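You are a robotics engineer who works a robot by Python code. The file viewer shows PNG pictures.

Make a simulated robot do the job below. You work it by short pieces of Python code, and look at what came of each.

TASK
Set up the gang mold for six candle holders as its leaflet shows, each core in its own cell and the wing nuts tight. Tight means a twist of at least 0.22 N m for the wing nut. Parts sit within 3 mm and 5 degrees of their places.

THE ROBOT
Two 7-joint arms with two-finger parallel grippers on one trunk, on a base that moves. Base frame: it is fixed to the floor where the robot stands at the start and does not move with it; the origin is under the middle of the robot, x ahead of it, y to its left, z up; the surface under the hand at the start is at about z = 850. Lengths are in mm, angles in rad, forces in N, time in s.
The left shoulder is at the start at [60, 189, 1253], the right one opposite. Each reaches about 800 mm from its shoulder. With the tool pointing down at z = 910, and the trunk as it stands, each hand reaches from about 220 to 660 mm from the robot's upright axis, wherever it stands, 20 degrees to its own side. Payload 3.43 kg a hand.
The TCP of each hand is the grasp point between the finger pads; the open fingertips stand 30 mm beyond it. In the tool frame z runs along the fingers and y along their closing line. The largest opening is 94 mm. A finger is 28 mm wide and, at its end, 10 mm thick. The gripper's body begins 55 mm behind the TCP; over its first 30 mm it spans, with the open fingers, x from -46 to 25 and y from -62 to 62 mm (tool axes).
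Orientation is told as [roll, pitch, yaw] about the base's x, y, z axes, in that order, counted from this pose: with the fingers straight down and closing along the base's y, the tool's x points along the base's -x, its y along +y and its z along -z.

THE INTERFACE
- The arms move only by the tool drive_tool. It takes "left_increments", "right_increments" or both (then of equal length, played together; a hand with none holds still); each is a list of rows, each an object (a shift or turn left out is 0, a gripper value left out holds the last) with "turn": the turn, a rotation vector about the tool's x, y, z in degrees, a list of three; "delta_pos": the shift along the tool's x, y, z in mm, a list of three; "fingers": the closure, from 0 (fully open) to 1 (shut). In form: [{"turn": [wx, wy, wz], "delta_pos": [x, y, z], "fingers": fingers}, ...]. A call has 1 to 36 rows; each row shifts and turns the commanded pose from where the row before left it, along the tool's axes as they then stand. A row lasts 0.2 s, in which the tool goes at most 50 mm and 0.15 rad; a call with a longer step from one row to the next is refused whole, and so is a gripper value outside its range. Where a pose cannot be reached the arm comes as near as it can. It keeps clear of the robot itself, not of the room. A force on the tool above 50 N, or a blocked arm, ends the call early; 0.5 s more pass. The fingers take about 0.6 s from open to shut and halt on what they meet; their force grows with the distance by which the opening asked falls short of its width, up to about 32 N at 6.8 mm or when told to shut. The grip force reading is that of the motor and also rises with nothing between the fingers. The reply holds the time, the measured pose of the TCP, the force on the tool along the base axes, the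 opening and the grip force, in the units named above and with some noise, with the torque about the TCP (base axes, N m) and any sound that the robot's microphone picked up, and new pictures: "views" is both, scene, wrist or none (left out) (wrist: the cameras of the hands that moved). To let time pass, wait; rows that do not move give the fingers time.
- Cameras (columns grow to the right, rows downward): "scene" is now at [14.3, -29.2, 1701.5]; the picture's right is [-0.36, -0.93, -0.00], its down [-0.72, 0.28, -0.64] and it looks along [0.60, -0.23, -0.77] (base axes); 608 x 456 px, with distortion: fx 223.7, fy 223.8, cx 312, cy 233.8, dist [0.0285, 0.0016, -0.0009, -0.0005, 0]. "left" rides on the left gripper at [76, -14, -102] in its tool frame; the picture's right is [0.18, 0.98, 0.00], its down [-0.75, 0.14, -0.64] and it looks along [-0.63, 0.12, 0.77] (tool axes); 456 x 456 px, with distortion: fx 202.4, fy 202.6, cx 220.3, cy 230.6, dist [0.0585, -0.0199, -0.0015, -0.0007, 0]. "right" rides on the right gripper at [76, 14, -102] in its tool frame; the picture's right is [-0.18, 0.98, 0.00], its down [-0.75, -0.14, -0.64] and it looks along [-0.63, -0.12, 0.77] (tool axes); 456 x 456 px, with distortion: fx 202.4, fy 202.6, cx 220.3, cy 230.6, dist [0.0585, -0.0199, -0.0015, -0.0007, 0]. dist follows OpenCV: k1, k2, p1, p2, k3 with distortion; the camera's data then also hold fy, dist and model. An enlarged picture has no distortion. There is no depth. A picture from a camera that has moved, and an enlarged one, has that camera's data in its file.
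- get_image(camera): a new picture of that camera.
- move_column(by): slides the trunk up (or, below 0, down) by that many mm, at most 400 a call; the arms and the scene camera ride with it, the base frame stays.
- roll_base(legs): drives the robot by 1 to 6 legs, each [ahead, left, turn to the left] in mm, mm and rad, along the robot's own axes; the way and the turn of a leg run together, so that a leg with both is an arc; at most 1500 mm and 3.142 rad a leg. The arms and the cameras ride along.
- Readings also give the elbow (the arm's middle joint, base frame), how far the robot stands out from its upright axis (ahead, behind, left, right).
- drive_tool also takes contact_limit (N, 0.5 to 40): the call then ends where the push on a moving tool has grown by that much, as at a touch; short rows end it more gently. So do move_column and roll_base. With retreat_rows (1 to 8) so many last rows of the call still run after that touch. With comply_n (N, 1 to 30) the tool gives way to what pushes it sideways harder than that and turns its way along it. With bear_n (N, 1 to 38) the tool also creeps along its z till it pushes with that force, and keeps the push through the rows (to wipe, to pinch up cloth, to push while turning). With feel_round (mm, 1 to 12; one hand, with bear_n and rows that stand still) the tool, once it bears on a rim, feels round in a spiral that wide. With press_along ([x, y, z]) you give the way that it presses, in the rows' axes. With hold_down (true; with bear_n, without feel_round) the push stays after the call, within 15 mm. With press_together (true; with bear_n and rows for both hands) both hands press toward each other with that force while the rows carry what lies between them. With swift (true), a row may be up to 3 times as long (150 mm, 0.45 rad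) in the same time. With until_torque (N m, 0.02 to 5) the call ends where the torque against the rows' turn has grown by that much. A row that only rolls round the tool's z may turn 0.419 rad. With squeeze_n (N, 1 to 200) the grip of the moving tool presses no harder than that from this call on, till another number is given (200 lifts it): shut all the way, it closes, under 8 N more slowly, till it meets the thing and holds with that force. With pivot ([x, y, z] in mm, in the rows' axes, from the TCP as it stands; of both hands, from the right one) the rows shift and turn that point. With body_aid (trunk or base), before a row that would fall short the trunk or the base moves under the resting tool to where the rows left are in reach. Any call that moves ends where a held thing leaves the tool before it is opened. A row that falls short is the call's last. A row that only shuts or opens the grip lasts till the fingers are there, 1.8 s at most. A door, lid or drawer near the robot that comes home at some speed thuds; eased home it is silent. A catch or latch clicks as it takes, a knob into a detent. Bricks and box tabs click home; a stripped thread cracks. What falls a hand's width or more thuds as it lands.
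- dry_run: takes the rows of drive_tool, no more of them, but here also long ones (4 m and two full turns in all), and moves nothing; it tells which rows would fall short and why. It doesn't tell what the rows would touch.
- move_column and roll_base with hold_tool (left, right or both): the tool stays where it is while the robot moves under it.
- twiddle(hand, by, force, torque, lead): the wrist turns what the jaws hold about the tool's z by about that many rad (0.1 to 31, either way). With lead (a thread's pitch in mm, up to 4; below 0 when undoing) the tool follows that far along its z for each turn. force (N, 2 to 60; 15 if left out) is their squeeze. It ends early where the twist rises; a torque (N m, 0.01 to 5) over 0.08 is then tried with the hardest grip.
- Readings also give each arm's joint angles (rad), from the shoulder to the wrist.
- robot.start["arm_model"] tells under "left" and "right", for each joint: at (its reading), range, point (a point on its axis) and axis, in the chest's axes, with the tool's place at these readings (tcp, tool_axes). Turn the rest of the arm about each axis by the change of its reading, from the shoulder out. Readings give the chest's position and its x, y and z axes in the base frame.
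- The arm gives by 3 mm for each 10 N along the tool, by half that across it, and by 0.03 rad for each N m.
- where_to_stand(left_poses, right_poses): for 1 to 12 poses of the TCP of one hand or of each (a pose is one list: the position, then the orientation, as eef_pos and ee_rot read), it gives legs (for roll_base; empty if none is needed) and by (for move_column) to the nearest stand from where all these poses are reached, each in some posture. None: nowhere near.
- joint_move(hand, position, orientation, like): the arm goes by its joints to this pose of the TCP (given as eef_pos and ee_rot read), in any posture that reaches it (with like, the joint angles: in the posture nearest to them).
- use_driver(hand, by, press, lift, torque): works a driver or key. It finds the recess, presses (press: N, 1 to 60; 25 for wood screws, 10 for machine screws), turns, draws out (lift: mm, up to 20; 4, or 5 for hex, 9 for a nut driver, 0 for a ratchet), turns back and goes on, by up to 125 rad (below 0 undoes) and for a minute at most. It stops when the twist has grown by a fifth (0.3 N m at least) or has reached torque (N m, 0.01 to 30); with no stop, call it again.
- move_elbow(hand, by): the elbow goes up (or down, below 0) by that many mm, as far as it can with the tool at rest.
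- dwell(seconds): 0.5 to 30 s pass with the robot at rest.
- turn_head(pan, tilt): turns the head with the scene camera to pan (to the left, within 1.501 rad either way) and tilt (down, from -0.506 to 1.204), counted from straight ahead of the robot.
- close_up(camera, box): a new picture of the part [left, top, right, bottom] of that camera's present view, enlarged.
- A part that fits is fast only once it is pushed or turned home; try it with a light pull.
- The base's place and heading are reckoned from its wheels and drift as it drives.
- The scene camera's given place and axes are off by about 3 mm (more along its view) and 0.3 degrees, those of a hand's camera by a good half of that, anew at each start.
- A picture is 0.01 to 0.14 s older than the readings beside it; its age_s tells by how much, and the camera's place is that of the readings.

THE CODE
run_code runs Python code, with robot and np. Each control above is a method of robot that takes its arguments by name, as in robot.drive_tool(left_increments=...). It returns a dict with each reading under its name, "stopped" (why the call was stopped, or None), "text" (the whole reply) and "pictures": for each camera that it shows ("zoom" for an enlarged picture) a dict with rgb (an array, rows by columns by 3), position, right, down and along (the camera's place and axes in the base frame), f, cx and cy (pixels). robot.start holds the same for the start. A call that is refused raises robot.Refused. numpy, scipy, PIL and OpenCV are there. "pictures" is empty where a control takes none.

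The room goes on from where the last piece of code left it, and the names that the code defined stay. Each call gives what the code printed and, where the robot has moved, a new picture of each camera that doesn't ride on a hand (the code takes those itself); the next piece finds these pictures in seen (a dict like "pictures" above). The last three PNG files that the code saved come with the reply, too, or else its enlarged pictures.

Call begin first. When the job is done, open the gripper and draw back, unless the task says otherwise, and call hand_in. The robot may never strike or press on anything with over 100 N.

Request:
begin()

```text
The code runs in /workdir/runs/start0.
t: 0.0
left_eef_pos: [503.0, 180.3, 1089.6]
left_ee_rot: [0.002, -0.001, 0.0]
left_wrist_force: [-0.5, -0.6, 0.0]
left_torque: [0.01, 0.01, 0.02]
left_width: 94.0
left_grip_force: 0.0
left_joint angles: [-0.014, 0.653, 0.115, 1.623, 0.0, 0.749, 0.016]
left_elbow: [290.9, 184.2, 1471.4]
right_eef_pos: [237.9, -500.0, 1041.3]
right_ee_rot: [0.003, 0.001, 0.0]
right_wrist_force: [-0.4, -0.3, -1.1]
right_torque: [0.03, -0.01, 0.01]
right_width: 94.0
right_grip_force: 0.0
right_joint angles: [1.051, 0.407, 0.463, 1.815, 0.0, 0.457, -1.052]
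right_elbow: [163.9, -368.8, 1476.5]
trunk travel left (down, up): [-825.0, 165.0]
robot x, y, heading: [3.2, -2.1, 0.001]
stands out: [549.0, 230.0, 254.0, 562.0]
chest position: [2.1, -1.7, 1254.1]
chest axes: [[1.0, 0.0, -0.0014], [0.0, 1.0, 0.001], [0.0014, -0.001, 1.0]]
head pan, tilt: [-0.367, 0.874]
at 0 s; pictures: scene
```

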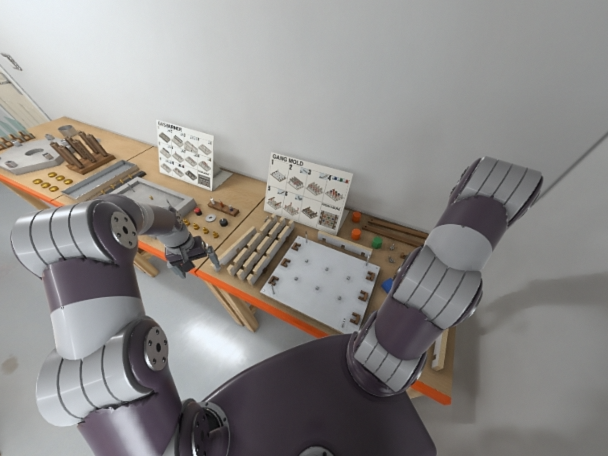

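```python
from PIL import Image
import cv2, time
print(robot.start.keys())
print(robot.start['arm_model'])
def save(p,name):
    Image.fromarray(p['rgb']).save(name)
r=robot.close_up(camera='scene',box=[258,145,362,240]); print(r['text']); p=r['pictures']['zoom']; print({k:v for k,v in p.items() if k!='rgb'},p['rgb'].shape); save(p,'a.png')
r=robot.close_up(camera='scene',box=[205,205,385,345]); save(r['pictures']['zoom'],'b.png')
r=robot.close_up(camera='scene',box=[320,195,460,335]); save(r['pictures']['zoom'],'c.png')
```

```text
dict_keys(['stopped', 'text', 't', 'left_eef_pos', 'left_ee_rot', 'left_wrist_force', 'left_torque', 'left_width', 'left_grip_force', 'left_joint angles', 'left_elbow', 'right_eef_pos', 'right_ee_rot', 'right_wrist_force', 'right_torque', 'right_width', 'right_grip_force', 'right_joint angles', 'right_elbow', 'trunk travel left (down, up)', 'robot x, y, heading', 'stands out', 'chest position', 'chest axes', 'head pan, tilt', 'pictures', 'arm_model'])
{'left': {'at': [-0.01484, 0.65206, 0.11606, 1.62403, -0.00017, 0.7491, 0.01484], 'range': [[-2.25147, 2.25147], [-0.31416, 2.70526], [-0.45379, 1.65806], [0.03491, 2.56563], [-2.86234, 2.86234], [-2.00713, 0.95993], [-3.00197, 3.00197]], 'point': [[58.4, 190.0, -99.7], [58.2, 190.0, 0.3], [154.4, 188.7, 126.6], [289.5, 186.8, 216.9], [373.9, 185.6, 177.3], [499.4, 183.6, 42.9], [499.5, 183.5, -27.1]], 'axis': [[-0.0014, 0.001, 1.0], [0.0148, 0.9999, -0.001], [0.0148, 0.9999, -0.001], [0.0148, 0.9999, -0.001], [-0.6823, 0.0108, 0.731], [0.0148, 0.9999, -0.0009], [-0.0018, 0.0009, 1.0]], 'slides': [False, False, False, False, False, False, False], 'tcp': [499.7, 183.4, -162.1], 'tool_axes': [[-1.0, 0.0, -0.0018], [0.0, 1.0, -0.0009], [0.0018, -0.0009, -1.0]]}, 'right': {'at': [1.05121, 0.40596,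 0.46321, 1.81444, 0.0007, 0.4578, -1.05174], 'range': [[-2.25147, 2.25147], [-0.31416, 2.70526], [-0.45379, 1.65806], [0.03491, 2.56563], [-2.86234, 2.86234], [-2.00713, 0.95993], [-3.00197, 3.00197]], 'point': [[58.4, -187.7, -99.3], [58.2, -187.6, 0.7], [89.2, -241.9, 146.6], [160.4, -366.5, 222.8], [194.9, -426.8, 160.6], [235.5, -497.5, -4.2], [235.7, -497.6, -74.2]], 'axis': [[0.0014, -0.001, -1.0], [0.868, 0.4966, 0.0007], [0.868, 0.4966, 0.0007], [0.868, 0.4966, 0.0007], [0.2208, -0.3846, -0.8963], [0.8683, 0.4961, 0.001], [0.0017, -0.0009, -1.0]], 'slides': [False, False, False, False, False, False, False], 'tcp': [235.9, -497.7, -209.2], 'tool_axes': [[-1.0, -0.0001, -0.0017], [-0.0001, 1.0, -0.0009], [0.0017, -0.0009, -1.0]]}}
4.81 times; it has an f, cx and cy of its own
{'position': array([  14.3,  -29.2, 1701.5]), 'right': array([-3.581e-01, -9.337e-01, -4.000e-04]), 'down': array([-0.7168,  0.2752, -0.6406]), 'along': array([ 0.5983, -0.2291, -0.7678]), 'f': 1076.2, 'cx': 313.5, 'cy': 424.6, 'age_s': 0.018} (454, 608, 3)
at 0 s; pictures: a.png, b.png, c.png
```

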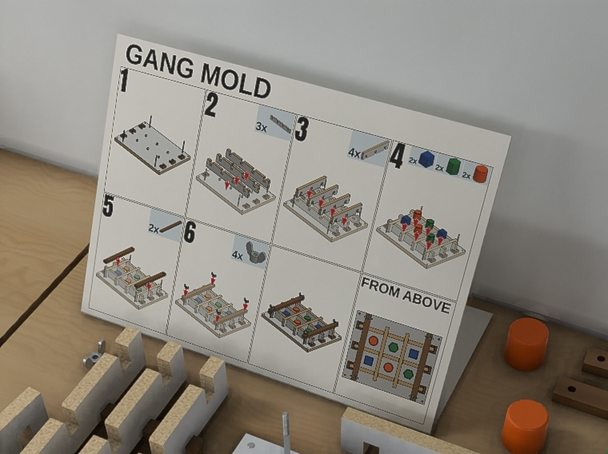

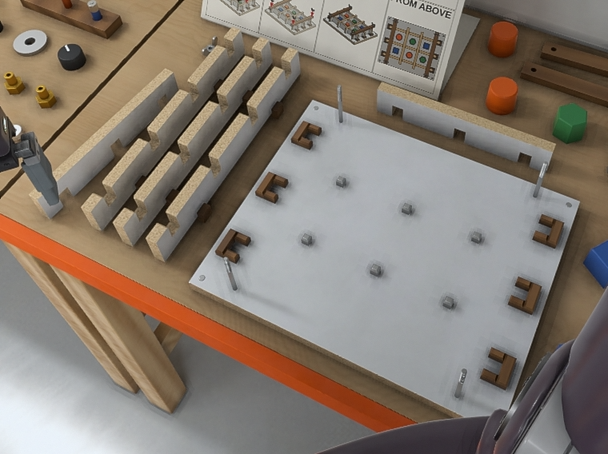

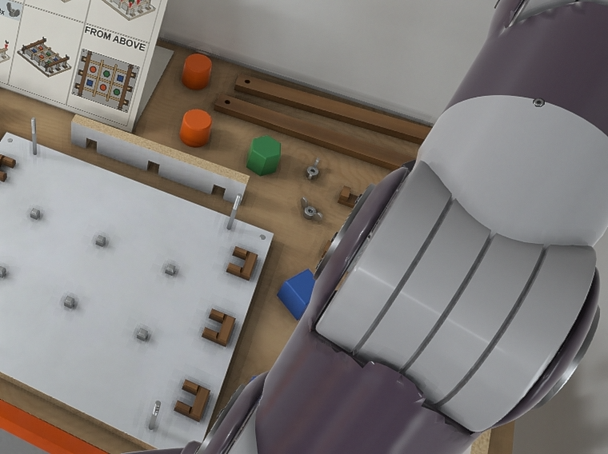

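```python
def zoom(cam,box,name):
    r=robot.close_up(camera=cam,box=[int(b) for b in box]); p=r['pictures']['zoom']; save(p,name); return p
zoom('scene',[264,155,324,200],'a.png')
zoom('scene',[300,165,360,210],'b.png')
zoom('scene',[290,195,350,240],'c.png')
```

```text
at 0 s; pictures: a.png, b.png, c.png
```

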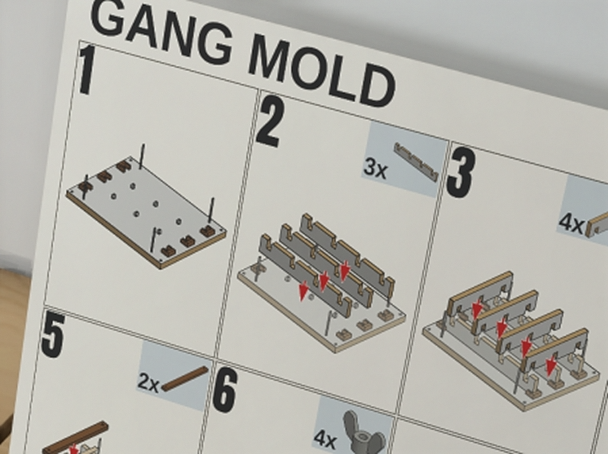

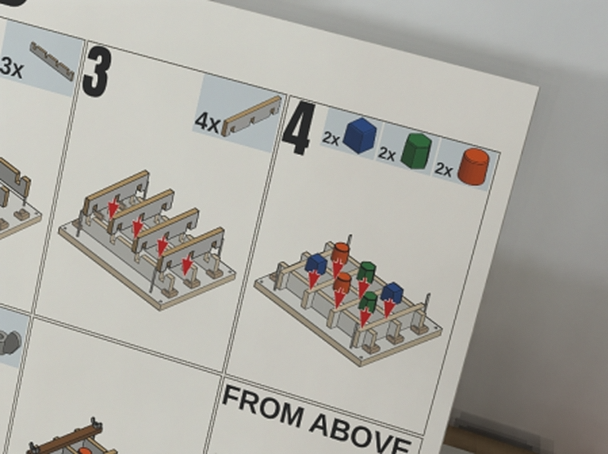

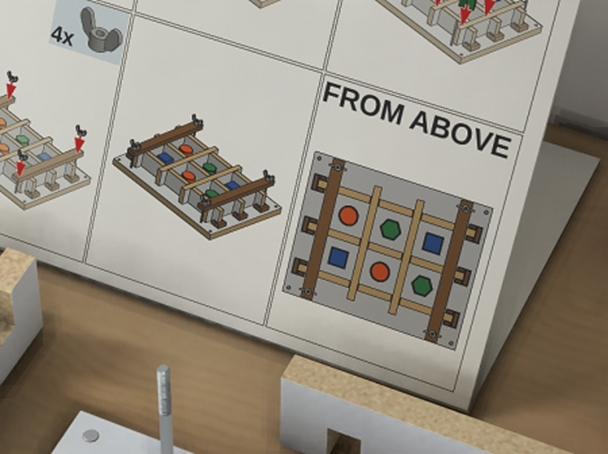

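```python
from scipy.spatial.transform import Rotation as Rot
R0=np.diag([-1.,1,-1])
def rpy2R(r): return Rot.from_euler('xyz',r).as_matrix()@R0
def R2rpy(R): return Rot.from_matrix(R@R0.T).as_euler('xyz')
S={}
def upd(r):
    for k,v in r.items():
        if k not in('pictures','text'): S[k]=v
    return r
upd(robot.start)
def pose(h): return np.array(S[h+'_eef_pos'],float), rpy2R(S[h+'_ee_rot'])
def img(cam,name=None):
    r=robot.get_image(camera=cam); upd(r); p=r['pictures'][cam]
    if name: save(p,name)
    return p
pl=img('left','a.png'); pr=img('right','b.png')
print({k:v for k,v in pr.items() if k!='rgb'})
print(robot.get_image(camera='right')['text'])
```

```text
{'position': array([ 163.2, -485.6, 1143.4]), 'right': array([ 1.841e-01,  9.829e-01, -4.000e-04]), 'down': array([ 0.7547, -0.1411,  0.6407]), 'along': array([ 0.6297, -0.1182, -0.7678]), 'f': 202.4, 'cx': 220.3, 'cy': 230.6, 'fy': 202.6, 'dist': array([ 0.0585, -0.0199, -0.0015, -0.0007,  0.    ]), 'model': 'radial', 'age_s': 0.049}
taken
at 0 s; pictures: a.png, b.png
```

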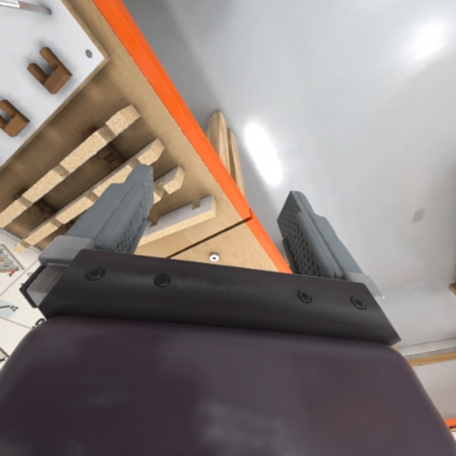

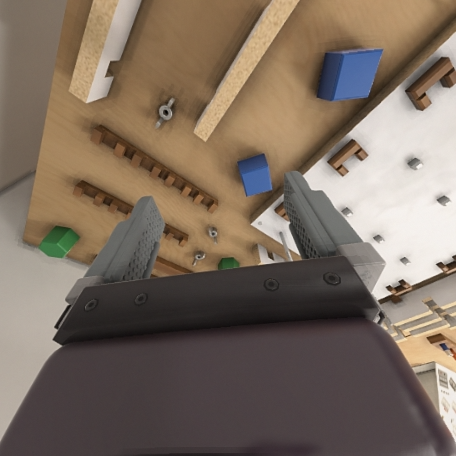

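```python
def K(p): return np.array([[p['f'],0,p['cx']],[0,p.get('fy',p['f']),p['cy']],[0,0,1.]])
def Rc(p): return np.array([p['right'],p['down'],p['along']],float)
def ray(p,u,v):
    d=np.array(p.get('dist',np.zeros(5)),float)
    x=cv2.undistortPointsIter(np.array([[[u,v]]],float),K(p),d,None,None,(cv2.TERM_CRITERIA_COUNT|cv2.TERM_CRITERIA_EPS,50,1e-9))[0,0]
    w=Rc(p).T@np.array([x[0],x[1],1]); return np.array(p['position'],float),w/np.linalg.norm(w)
def bp(p,u,v,z):
    o,w=ray(p,u,v); return o+w*(z-o[2])/w[2]
def proj(p,X):
    X=np.atleast_2d(np.array(X,float)); c=(X-np.array(p['position']))@Rc(p).T
    d=np.array(p.get('dist',np.zeros(5)),float)
    uv,_=cv2.projectPoints(c,np.zeros(3),np.zeros(3),K(p),d); return uv[:,0]
def tri(obs):
    A=np.zeros((3,3));b=np.zeros(3);rs=[]
    for p,u,v in obs:
        o,w=ray(p,u,v);M=np.eye(3)-np.outer(w,w);A+=M;b+=M@o;rs.append((o,M))
    X=np.linalg.solve(A,b);return X,[round(float(np.linalg.norm(M@(X-o))),2) for o,M in rs]
np.set_printoptions(precision=2,suppress=True,linewidth=160)
ps=img('scene')
print({k:v for k,v in ps.items() if k!='rgb'})
for n,uv in dict(c1=(261,292),c2=(297,235),c3=(380,267),e1=(197,272),e2=(450,399),w=(456,290),seam=(197,270)).items(): print(n,bp(ps,*uv,850),bp(ps,*uv,865))
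r=robot.turn_head(pan=-0.8,tilt=0.9);upd(r);print(r['text'])
```

```text
{'position': array([  14.3,  -29.2, 1701.5]), 'right': array([-0.36, -0.93, -0.  ]), 'down': array([-0.72,  0.28, -0.64]), 'along': array([ 0.6 , -0.23, -0.77]), 'f': 223.7, 'cx': 312.0, 'cy': 233.8, 'fy': 223.8, 'dist': array([ 0.03,  0.  , -0.  , -0.  ,  0.  ]), 'model': 'radial', 'age_s': 0.018}
c1 [464.53  20.41 850.  ] [456.6   19.54 865.  ]
c2 [ 697.15 -211.41  850.  ] [ 685.12 -208.2   865.  ]
c3 [ 392.89 -494.52  850.  ] [ 386.22 -486.32  865.  ]
e1 [655.02 255.88 850.  ] [643.73 250.85 865.  ]
e2 [ -78.79 -439.84  850.  ] [ -77.15 -432.61  865.  ]
w [ 191.08 -722.14  850.  ] [ 187.96 -709.94  865.  ]
seam [665.41 255.38 850.  ] [653.94 250.37 865.  ]
t: 1.3
left_eef_pos: [503.2, 181.5, 1089.3]
left_ee_rot: [0.002, -0.001, 0.0]
left_wrist_force: [-0.1, -0.7, 0.6]
left_torque: [-0.02, -0.02, -0.01]
left_width: 94.0
left_grip_force: 0.1
left_joint angles: [-0.014, 0.654, 0.115, 1.621, -0.002, 0.752, 0.016]
left_elbow: [290.9, 184.2, 1471.4]
right_eef_pos: [238.4, -499.7, 1041.2]
right_ee_rot: [0.003, 0.001, 0.0]
right_wrist_force: [0.2, 0.8, -0.5]
right_torque: [-0.04, 0.03, 0.02]
right_width: 94.0
right_grip_force: 0.0
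right_joint angles: [1.049, 0.407, 0.463, 1.813, 0.0, 0.459, -1.049]
right_elbow: [163.2, -367.6, 1471.8]
trunk travel left (down, up): [-825.0, 165.0]
robot x, y, heading: [3.2, -2.1, 0.001]
stands out: [550.0, 230.0, 254.0, 562.0]
chest position: [2.1, -1.7, 1254.1]
chest axes: [[1.0, 0.0, -0.0014], [0.0, 1.0, 0.001], [0.0014, -0.001, 1.0]]
head pan, tilt: [-0.799, 0.901]
at 1 s; pictures: scene
```

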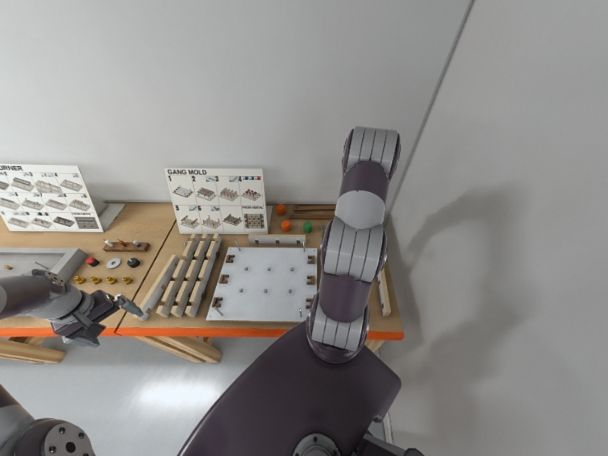

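```python
ps=seen['scene']
th=-0.81
def B(X,th_=None):
    t=th if th_ is None else th_
    c,s=np.cos(t),np.sin(t); X=np.array(X,float); return np.array([c*X[0]+s*X[1],-s*X[0]+c*X[1],X[2]])
for n,uv in dict(fl=(118,327),fr=(404,332),br=(388,205),bl=(180,203),pfl=(207,319),pfr=(300,321),pbl=(228,247),pbr=(317,248)).items(): print(n,bp(ps,*uv,850),B(bp(ps,*uv,850)))
for uv in [(470,0),(392,205)]:
    o,w=ray(ps,*uv); print(B(o),B(w))
for uv in [(405,400),(413,440)]: print(B(bp(ps,*uv,0)))
zoom('scene',[130,200,330,340],'a.png')
r=robot.turn_head(pan=-1.3,tilt=1.2);upd(r);save(r['pictures']['scene'],'b.png')
r=robot.turn_head(pan=0.3,tilt=1.2);upd(r)
```

```text
fl [662.38 250.18 850.  ] [275.51 652.25 850.  ]
fr [ -84.02 -445.82  850.  ] [ 264.97 -368.25  850.  ]
br [ 308.03 -962.06  850.  ] [ 909.19 -440.24  850.  ]
bl [1115.68 -193.41  850.  ] [909.35 674.72 850.  ]
pfl [460.72  20.81 850.  ] [302.59 348.04 850.  ]
pfr [ 208.62 -212.12  850.  ] [297.48   4.85 850.  ]
pbl [ 685.71 -211.27  850.  ] [625.81 350.98 850.  ]
pbr [ 388.28 -492.99  850.  ] [624.78 -58.69 850.  ]
[  37.04  -42.02 1699.5 ] [ 0.9  -0.42 -0.11]
[  37.04  -42.02 1699.5 ] [ 0.68 -0.33 -0.66]
[ 108.44 -602.96    0.  ]
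[ -63.5  -601.15    0.  ]
at 5 s; pictures: scene, a.png, b.png
```

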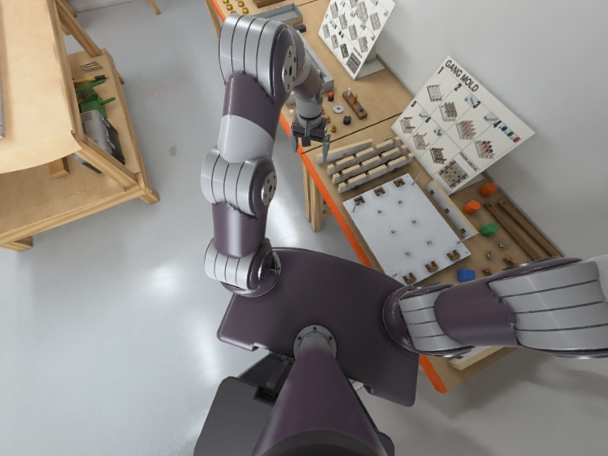

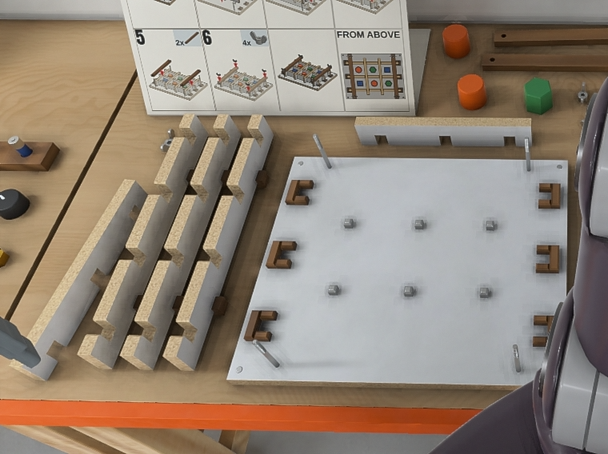

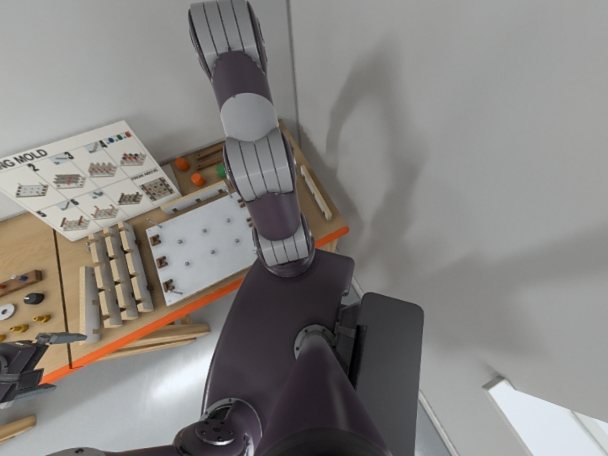

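```python
def Rz(a): return Rot.from_euler('z',a).as_matrix()
def rows_between(p0,Ra,p1,Rb,step=40,ang=0.12,fingers=None,nmin=1):
    rv=Rot.from_matrix(Ra.T@Rb).as_rotvec()
    n=max(nmin,int(np.ceil(np.linalg.norm(p1-p0)/step)),int(np.ceil(np.linalg.norm(rv)/ang)))
    rows=[];R=Ra.copy();dR=Rot.from_rotvec(rv/n).as_matrix()
    for i in range(n):
        row={'delta_pos':[float(x) for x in R.T@((p1-p0)/n)],'turn':[float(x) for x in np.degrees(rv/n)]}
        if fingers is not None: row['fingers']=float(fingers)
        rows.append(row);R=R@dR
    return rows
def brief(h):
    print(h,'pos',np.array(S[h+'_eef_pos']),'rot',[round(x,3) for x in S[h+'_ee_rot']],'F',np.array(S[h+'_wrist_force']),'T',np.array(S[h+'_torque']),'w',S[h+'_width'],'g',S[h+'_grip_force'],'stop',S['stopped'])
def drive(h,rows,**kw):
    r=robot.drive_tool(**{h+'_increments':rows},**kw); upd(r); return r
def goto(h,p,R=None,step=40,ang=0.12,fingers=None,quiet=False,**kw):
    p0,Ra=pose(h); p=np.array(p,float); R=Ra if R is None else R
    rows=rows_between(p0,Ra,p,R,step,ang,fingers)
    for i in range(0,len(rows),36):
        r=drive(h,rows[i:i+36],**kw)
        if r['stopped']: break
    if not quiet or r['stopped']: brief(h)
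    return r
def dry(h,p,R):
    p0,Ra=pose(h); rows=rows_between(p0,Ra,np.array(p,float),R,150,0.4)
    r=robot.dry_run(**{h+'_increments':rows}); return r['text']
Rt=Rz(-0.81)@rpy2R([0,0.35,0])
print(Rt)
tp=Rz(-0.81)@np.array([480,-170,1130])
print(tp,dry('right',tp,Rt))
```

```text
[[-0.65  0.72 -0.24]
 [ 0.68  0.69  0.25]
 [ 0.34  0.   -0.94]]
[ 207.83 -464.87 1130.  ] right hand would fall short: row 3 (row 3: joint 6 at its end (1 is at the shoulder); short by 8.0 mm and 0.07 rad; the last pose is in reach with the trunk moved by 50.0 mm; with body_aid the robot looks for a place from which the rows are in reach)
at 5 s; pictures: scene
```

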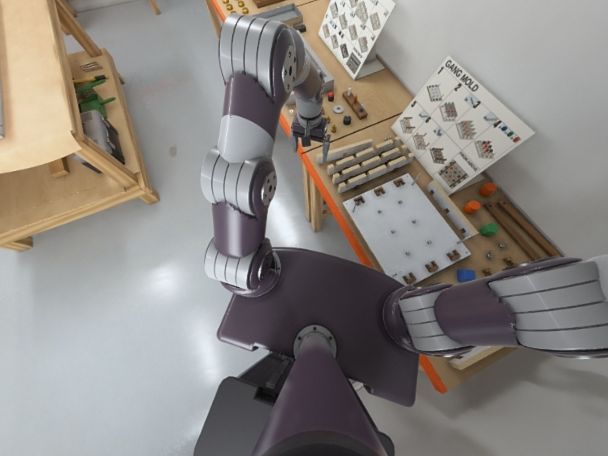

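```python
r=upd(robot.move_column(by=100)); brief('right')
Rt=Rz(-0.81)@rpy2R([0,0.25,0])
tp=Rz(-0.81)@np.array([480,-170,1110])
print(dry('right',tp,Rt))
goto('right',tp,Rt)
p1=img('right','a.png')
zoom('right',[76,0,380,228],'b.png')
```

```text
right pos [ 241.3 -500.3 1139.6] rot [0.003, 0.001, 0.0] F [0.4 0.8 0.2] T [0.   0.01 0.  ] w 94.0 g 0.1 stop None
every row is in reach
right pos [ 203.8 -462.6 1113. ] rot [0.004, 0.246, -0.809] F [ 0.3  0.8 -0.2] T [-0.03  0.   -0.03] w 94.0 g 0.0 stop None
at 9 s; pictures: scene, a.png, b.png
```

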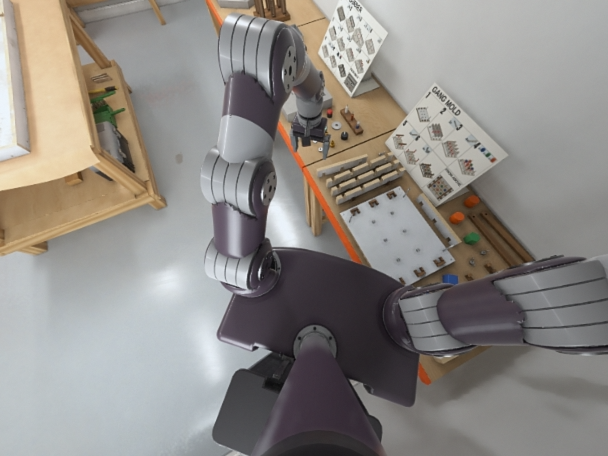

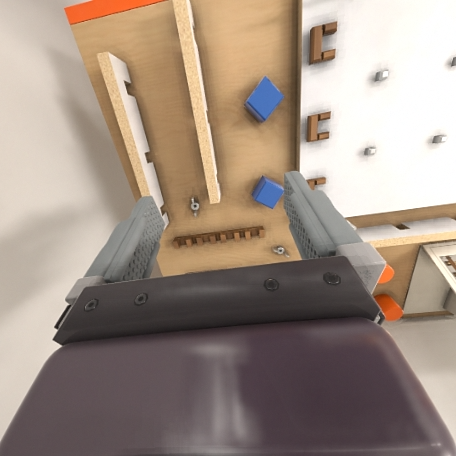

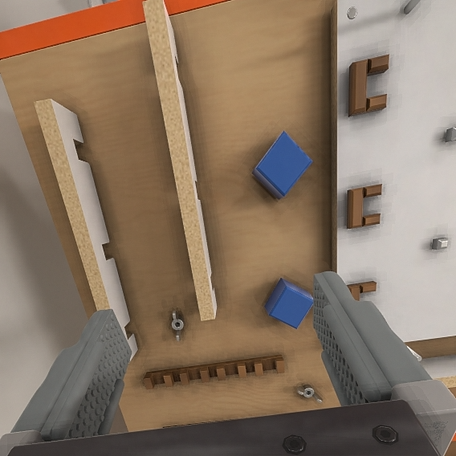

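```python
print(dry('right',[430,-200,1180],R0))
goto('right',[430,-200,1180],R0)
r=upd(robot.roll_base(legs=[[0,0,-0.81]])); print(r['text'])
r=upd(robot.turn_head(pan=0,tilt=1.0))
```

```text
every row is in reach
right pos [ 430.8 -200.6 1179.3] rot [-0.002, 0.004, 0.0] F [ 0.2  0.5 -0.6] T [0.02 0.03 0.01] w 94.0 g 0.1 stop None
t: 14.9
left_eef_pos: [484.4, -228.7, 1189.5]
left_ee_rot: [0.002, 0.001, -0.788]
left_wrist_force: [-0.4, -0.3, -0.3]
left_torque: [-0.02, 0.01, 0.0]
left_width: 94.0
left_grip_force: 0.1
left_joint angles: [-0.016, 0.648, 0.115, 1.627, -0.002, 0.752, 0.017]
left_elbow: [335.9, -75.5, 1570.6]
right_eef_pos: [161.0, -447.3, 1179.9]
right_ee_rot: [-0.002, 0.001, -0.79]
right_wrist_force: [0.3, -0.3, 0.4]
right_torque: [0.02, 0.01, 0.0]
right_width: 94.0
right_grip_force: 0.0
right_joint angles: [0.031, 0.349, 0.419, 1.782, -0.003, 0.592, -0.03]
right_elbow: [38.9, -312.8, 1590.9]
trunk travel left (down, up): [-923.0, 67.0]
robot x, y, heading: [0.1, 1.9, -0.789]
stands out: [549.0, 245.0, 256.0, 263.0]
chest position: [3.1, -1.1, 1352.7]
chest axes: [[0.7043, -0.7099, -0.002], [0.7099, 0.7043, -0.0002], [0.0016, -0.0012, 1.0]]
head pan, tilt: [0.298, 1.199]
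at 16 s; pictures: scene
```

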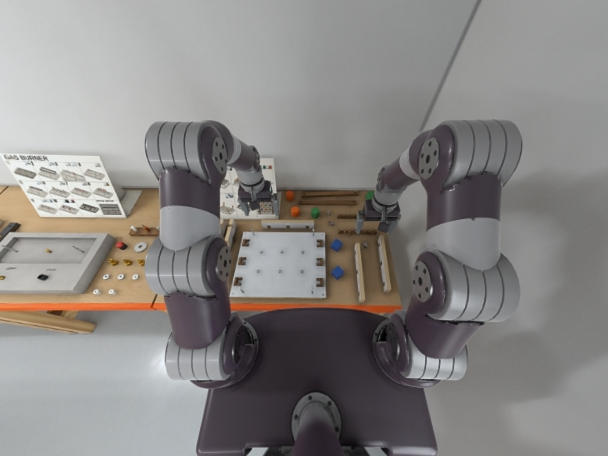

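```python
th=-0.80
def W(X):
    return Rz(th)@np.array(X,float)
def B(X): return Rz(-th)@np.array(X,float)
from PIL import ImageDraw
def ortho(p,u0,u1,v0,v1,z,s=2.0,name=None,grid=50):
    # top view: up=+u, left=+v
    us=np.arange(u1,u0,-1/s);vs=np.arange(v1,v0,-1/s)
    U,V=np.meshgrid(us,vs,indexing='ij')
    X=np.stack([U,V,np.full_like(U,z)],-1).reshape(-1,3)@Rz(th).T
    c=(X-np.array(p['position']))@Rc(p).T
    x=c[:,0]/c[:,2];y=c[:,1]/c[:,2]
    k1,k2,p1_,p2_,k3=np.array(p.get('dist',np.zeros(5)),float)
    r2=x*x+y*y;f=1+k1*r2+k2*r2*r2
    xd=x*f+2*p1_*x*y+p2_*(r2+2*x*x);yd=y*f+p1_*(r2+2*y*y)+2*p2_*x*y
    mx=(xd*p['f']+p['cx']);my=(yd*p.get('fy',p['f'])+p['cy'])
    bad=(c[:,2]<=0)|((r2>4)&(k1!=0));mx[bad]=-5
    o=cv2.remap(p['rgb'],mx.reshape(U.shape).astype('f4'),my.reshape(U.shape).astype('f4'),cv2.INTER_CUBIC)
    if name:
        im=Image.fromarray(o);d=ImageDraw.Draw(im,'RGBA')
        if grid:
            for u in np.arange(np.ceil(u0/grid)*grid,u1,grid):
                y=(u1-u)*s;d.line([(0,y),(o.shape[1],y)],fill=(0,255,255,70));d.text((2,y-11),'%d'%u,fill=(255,0,0,255))
            for v in np.arange(np.ceil(v0/grid)*grid,v1,grid):
                x=(v1-v)*s;d.line([(x,0),(x,o.shape[0])],fill=(0,255,255,70));d.text((x+2,2),'%d'%v,fill=(255,0,0,255))
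        im.save(name)
    return o
pz=zoom('scene',[270,180,410,310],'a.png')
ortho(pz,250,950,-450,200,850,1.3,'b.png')
pz2=zoom('scene',[215,215,335,305],'c.png')
```

```text
at 16 s; pictures: a.png, b.png, c.png
```

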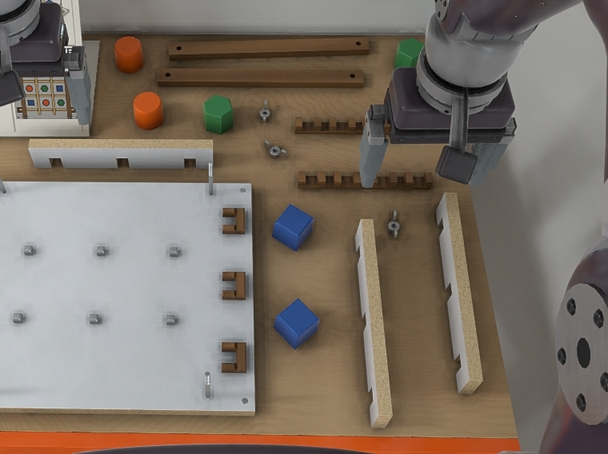

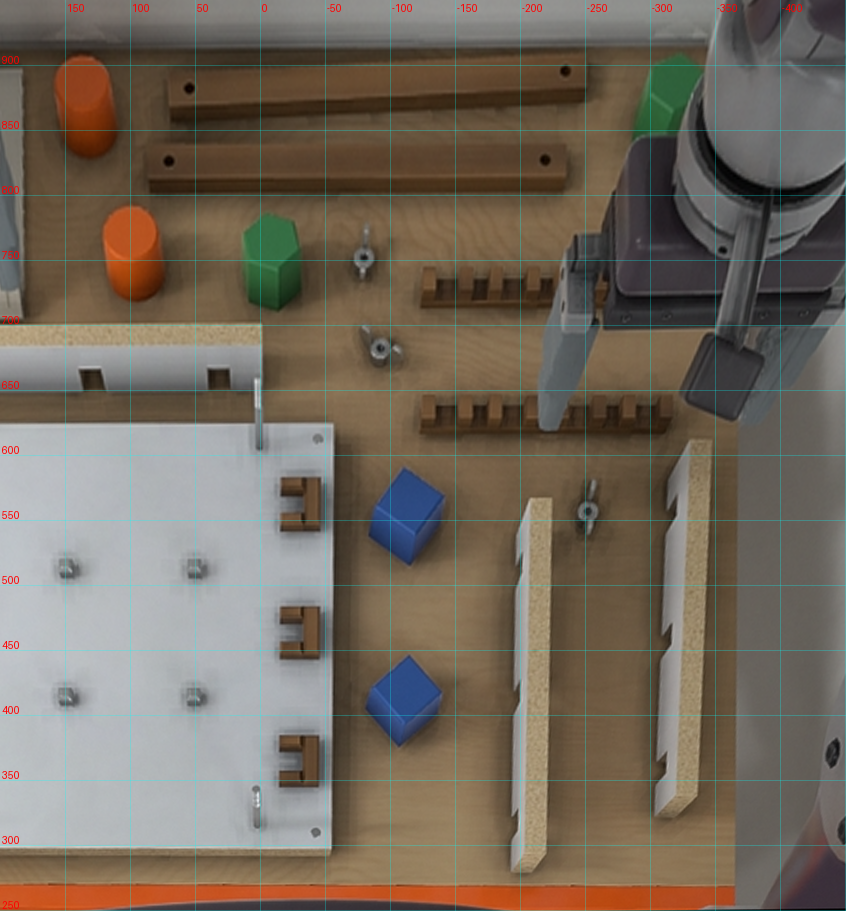

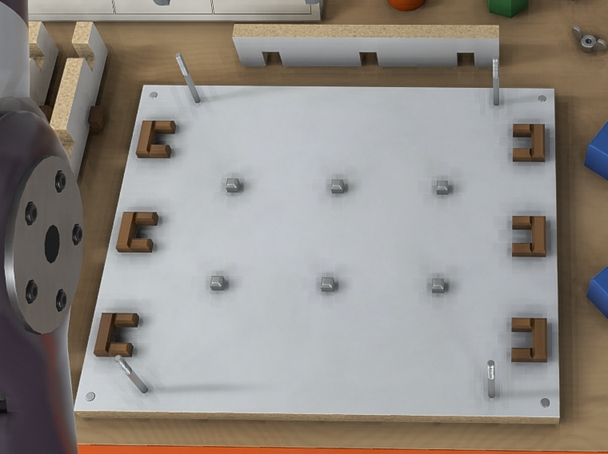

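```python
r=upd(robot.turn_head(pan=1.5,tilt=1.1));save(r['pictures']['scene'],'a.png')
r=upd(robot.turn_head(pan=-1.5,tilt=1.1));save(r['pictures']['scene'],'b.png')
r=upd(robot.turn_head(pan=0,tilt=1.0))
def WP(p,rpy): return list(W(p))+list(R2rpy(Rz(th)@rpy2R(rpy)))
print(robot.where_to_stand(right_poses=[WP([870,-90,870],[0,0,1.57])])['text'])
print(robot.where_to_stand(right_poses=[WP([840,-300,890],[0,0,0])])['text'])
```

```text
legs: [[300.0, 75.0, 0.0]]
by: -200.0
legs: [[300.0, 0.0, 0.0]]
by: -200.0
at 23 s; pictures: scene, a.png, b.png
```

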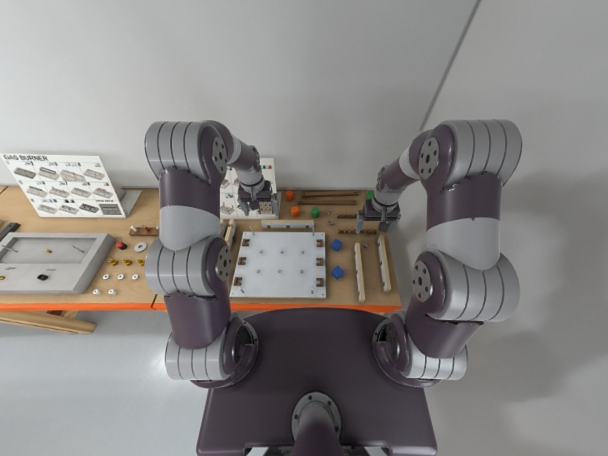

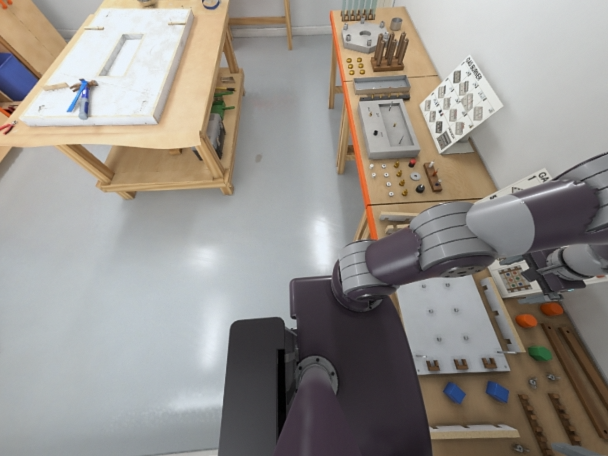

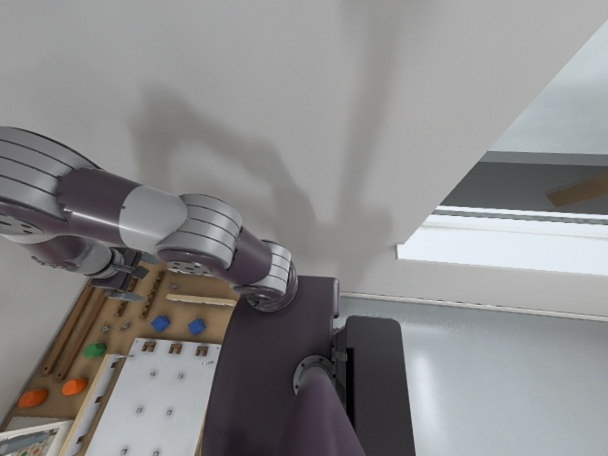

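```python
r=upd(robot.roll_base(legs=[[-550,130,0]])); print(S['robot x, y, heading'],S['stopped'])
r=upd(robot.move_column(by=-300)); print(S['stopped'])
r=upd(robot.turn_head(pan=0,tilt=0.8))
zoom('scene',[180,170,440,365],'a.png')
```

```text
[-298.7, 486.4, -0.788] None
None
at 32 s; pictures: scene, a.png
```

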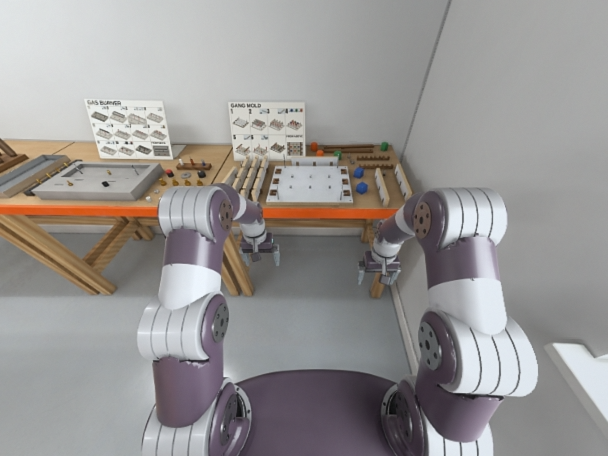

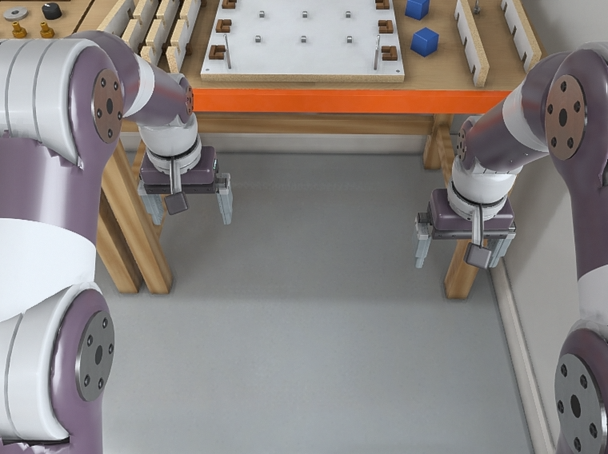

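```python
ps=seen['scene']
for n,uv in dict(legL=(250,296),legR=(374,298),wallR1=(391,285),wallR2=(413,375),wallB=(320,236)).items(): print(n,B(bp(ps,*uv,0)))
for n,uv in dict(fr=(396,209),br=(391,145),bl=(232,145),f=(280,208)).items(): print(n,B(bp(ps,*uv,850)))
for uv in [(450,0),(405,145)]:
    o,w=ray(ps,*uv); print(B(o),B(w)/B(w)[0])
zoom('scene',[222,98,312,165],'a.png')
zoom('scene',[210,140,300,208],'b.png')
zoom('scene',[300,135,420,215],'c.png')
```

```text
legL [280.95 594.02   0.  ]
legR [ 279.6  -316.95    0.  ]
wallR1 [ 390.7  -465.87    0.  ]
wallR2 [-197.83 -453.7     0.  ]
wallB [898.9  73.    0. ]
fr [ 267.39 -246.65  850.  ]
br [ 921.2 -370.4  850. ]
bl [903.29 671.   850.  ]
f [266.57 284.17 850.  ]
[-532.97  123.68 1508.4 ] [ 1.   -0.4  -0.02]
[-532.97  123.68 1508.4 ] [ 1.   -0.4  -0.45]
at 32 s; pictures: a.png, b.png, c.png
```

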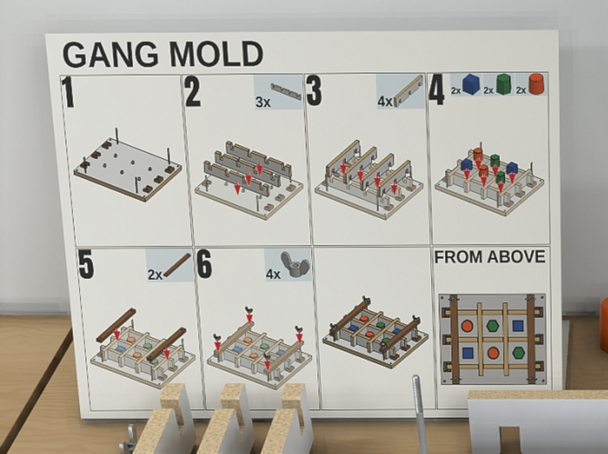

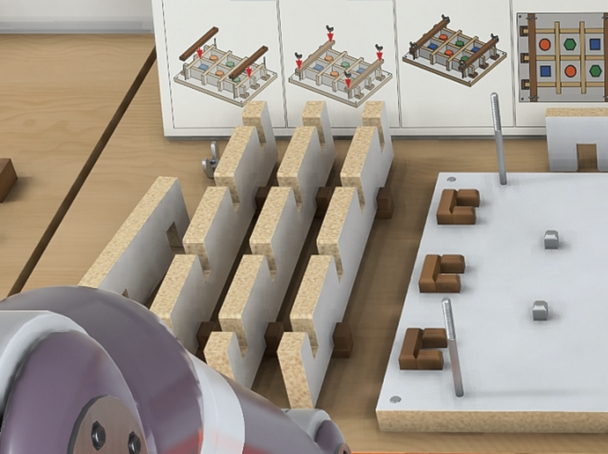

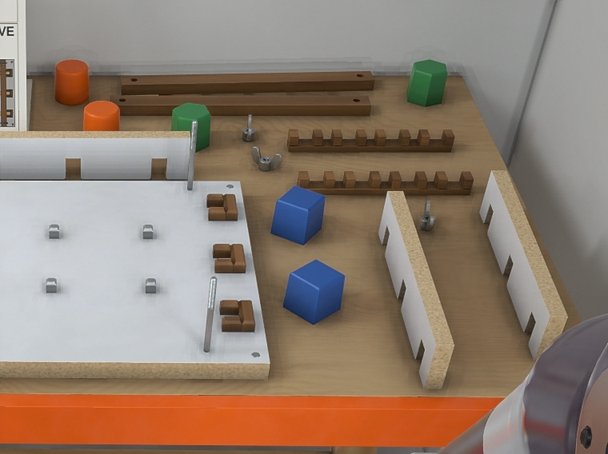

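```python
print(B(pose('right')[0]),B(pose('left')[0]),B(S['chest position']))
c=B(S['chest position'])
def RB(roll=0,pitch=0,yaw=0): # tilt in bench axes after yaw
    return Rz(th)@Rot.from_euler('y',pitch).as_matrix()@Rot.from_euler('x',roll).as_matrix()@Rz(yaw)@R0
tp=W([c[0]+330,c[1]+150,790])
goto('left',W([c[0]+430,c[1]+190,780]),RB(0,0,-1.4))
for pit in (0.4,0.6,0.8):
    print(pit,dry('left',tp,RB(0,pit,-2.7)))
```

```text
[-122.86  -70.82  879.7 ] [-56.86 314.79 889.1 ] [-555.04  123.93 1054.5 ]
left pos [136.6 309.  780.9] rot [-0.005, 0.004, -2.196] F [ 0.1 -0.6  1. ] T [-0.01 -0.01  0.05] w 94.0 g 0.0 stop None
0.4 every row is in reach
0.6 every row is in reach
0.8 left hand would fall short: row 4 (row 4: joint 6 at its end (1 is at the shoulder); short by 26.0 mm and 0.384 rad; no clear posture reaches the last pose from here; it does with the base 100.0 mm ahead and 0.0 to the left; it does with the tool turned by [-0.122, -0.227, -0.087] rad about the base axes; with body_aid the robot looks for a place from which the rows are in reach)
at 35 s; pictures: scene
```

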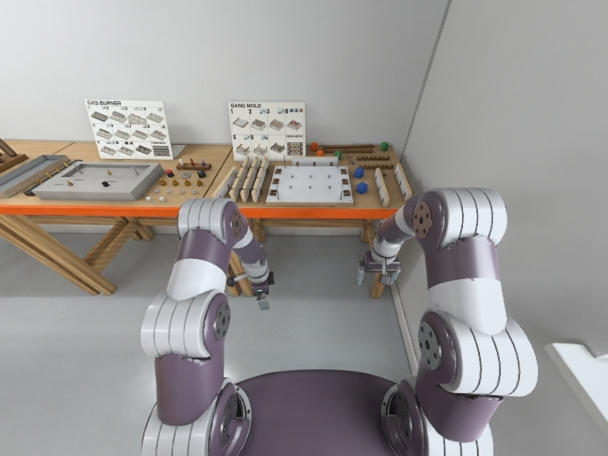

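```python
goto('left',tp,RB(0,0.6,-2.7))
q1=img('left','a.png')
goto('left',W([c[0]+330,c[1]+300,760]),RB(0,0.55,-2.7))
q2=img('left','b.png')
for q in(q1,q2):print(B(q['position'])-c,B(q['along']),B(q['down']))
```

```text
left pos [ 39.3 353.5 790.7] rot [-0.279, -0.534, 2.855] F [0.  0.1 0. ] T [-0.01  0.   -0.02] w 94.0 g 0.0 stop None
left pos [150.3 455.6 758.5] rot [-0.256, -0.494, 2.85] F [ 0.2 -1.   0.4] T [ 0.04 -0.02 -0.01] w 94.0 g 0.0 stop None
[ 438.83  196.64 -216.  ] [-0.86 -0.37 -0.34] [-0.15 -0.45  0.88]
[ 437.96  348.74 -241.2 ] [-0.84 -0.38 -0.38] [-0.19 -0.45  0.87]
at 39 s; pictures: scene, a.png, b.png
```

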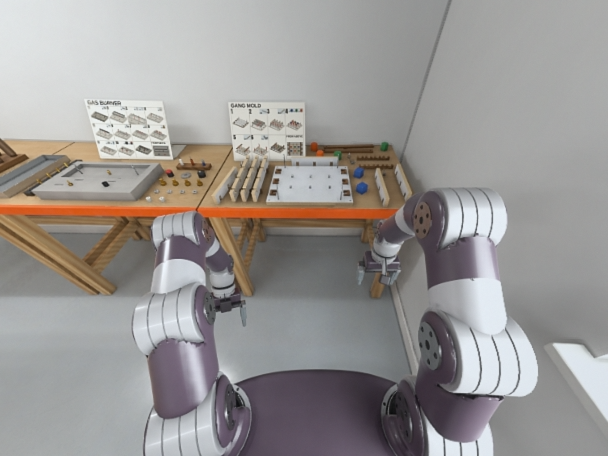

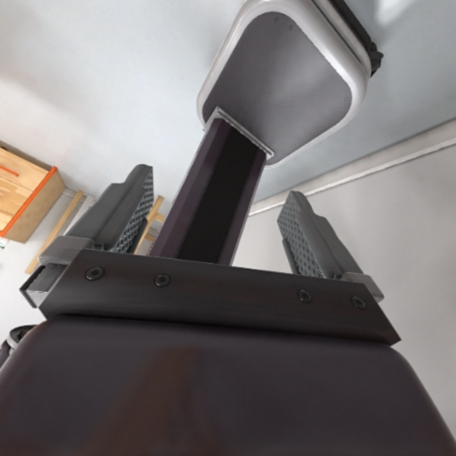

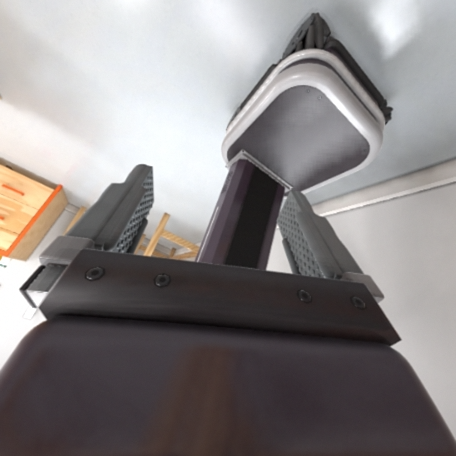

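```python
for a,b in [((219,107),(242,150)),((274,153),(292,187))]:
    X,e=tri([(q1,*a),(q2,*b)]);print(B(X)-[c[0],c[1],0],e)
print(dry('left',W([c[0]+330,c[1]+300,900]),RB(0,0.3,-2.7)))
goto('left',W([c[0]+430,c[1]+250,950]),RB(0,0.0,-1.4))
zoom('left',[0,0,456,300],'a.png')
```

```text
[-117.16  122.47  220.99] [2.55, 2.55]
[ -92.54 -132.93  242.63] [1.0, 1.0]
every row is in reach
left pos [177.8 349.6 950.7] rot [0.0, 0.004, -2.201] F [-0.2 -0.8 -0.5] T [ 0.02 -0.01 -0.02] w 94.0 g 0.1 stop None
at 42 s; pictures: scene, a.png
```

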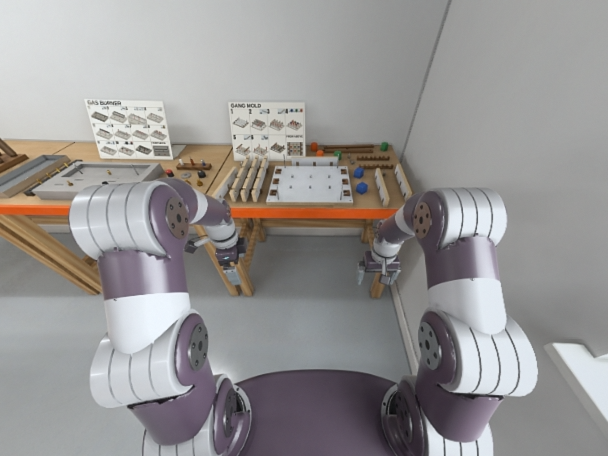

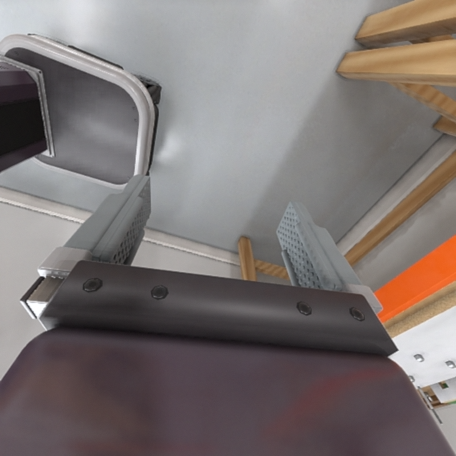

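```python
for tp_,R_ in [([330,400,900],RB(-0.5,0.2,-2.0)),([330,400,880],RB(-0.6,0.3,-2.0)),([350,300,880],RB(-0.8,0.2,-1.9))]:
    print(dry('left',W([c[0]+tp_[0],c[1]+tp_[1],tp_[2]]),R_))
```

```text
left hand would fall short: row 2 (row 2: joint 6 at its end (1 is at the shoulder); short by 62.0 mm and 0.244 rad; the last pose is in reach with the trunk moved by 150.0 mm; with body_aid the robot looks for a place from which the rows are in reach)
left hand would fall short: row 2, 3 (row 2: joint 6 at its end (1 is at the shoulder); short by 20.0 mm and 0.087 rad; no clear posture reaches the last pose from here; it does with the base 0.0 mm ahead and 100.0 to the left; it does with the tool turned by [-0.052, -0.227, 0.105] rad about the base axes; with body_aid the robot looks for a place from which the rows are in reach)
left hand would fall short: row 2, 3 (row 2: joint 6 at its end (1 is at the shoulder); short by 3.0 mm and 0.017 rad; another posture of the arm reaches the last pose; with body_aid the robot looks for a place from which the rows are in reach)
at 42 s; pictures: scene
```

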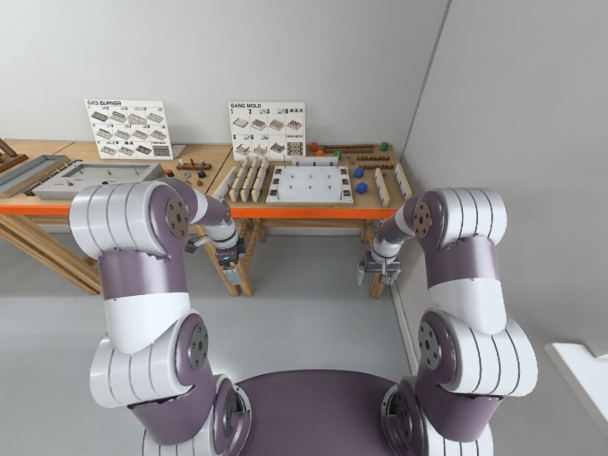

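```python
goto('left',W([c[0]+400,c[1]+250,880]),RB(-0.85,0.15,-1.9))
q3=img('left','a.png')
goto('left',W([c[0]+400,c[1]+130,860]),RB(-0.95,0.15,-1.9))
q4=img('left','b.png')
for q in(q3,q4):print(B(q['position'])-c,B(q['along']),B(q['down']))
```

```text
left pos [167.1 365.1 904.8] rot [0.035, -0.557, -2.48] F [ 0.4 -0.1  0.4] T [-0.06 -0.01  0.  ] w 94.0 g 0.0 stop None
left pos [133.2 339.5 889.4] rot [0.075, -0.681, -2.54] F [ 0.2 -0.1  0.3] T [ 0.05 -0.02 -0.01] w 94.0 g 0.0 stop None
[ 405.17  371.11 -104.5 ] [ 0.04 -0.95 -0.31] [ 0.08 -0.31  0.95]
[ 404.63  335.24 -136.  ] [ 0.01 -0.98 -0.19] [ 0.06 -0.19  0.98]
at 46 s; pictures: scene, a.png, b.png
```

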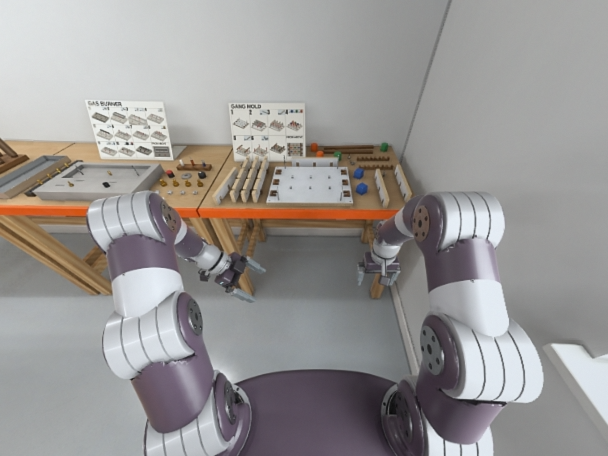

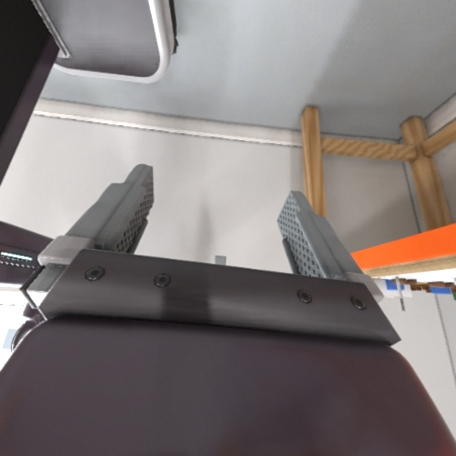

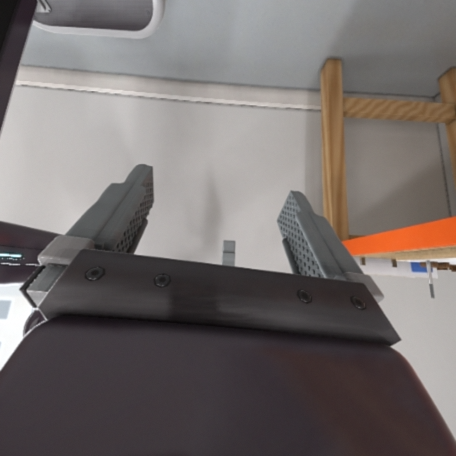

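```python
for q,uv in [(q3,(0,221)),(q3,(50,238)),(q4,(0,221)),(q4,(55,233))]:
    o,w=ray(q,*uv);o=B(o)-c;w=B(w)
    print([o+w*(vv-o[1])/w[1] for vv in (200,100,0)])
goto('left',W([c[0]+430,c[1]+190,890]),RB(0,0,0))
r=upd(robot.move_column(by=260)); print(S['stopped'],S['chest position'])
```

```text
[array([ 235.11,  200.  , -152.5 ]), array([ 135.72,  100.  , -180.55]), array([  36.33,    0.  , -208.61])]
[array([ 276.15,  200.  , -141.82]), array([ 200.74,  100.  , -163.64]), array([ 125.34,    0.  , -185.45])]
[array([ 263.99,  200.  , -159.14]), array([ 159.99,  100.  , -176.25]), array([  55.99,    0.  , -193.37])]
[array([ 299.13,  200.  , -153.55]), array([ 221.11,  100.  , -166.53]), array([ 143.1,    0. , -179.5])]
left pos [138.2 308.8 890.3] rot [0.004, 0.001, -0.798] F [-0.5 -0.1 -0.2] T [ 0.04  0.01 -0.04] w 94.0 g 0.1 stop None
None [-297.0, 484.4, 1317.2]
at 53 s; pictures: scene
```

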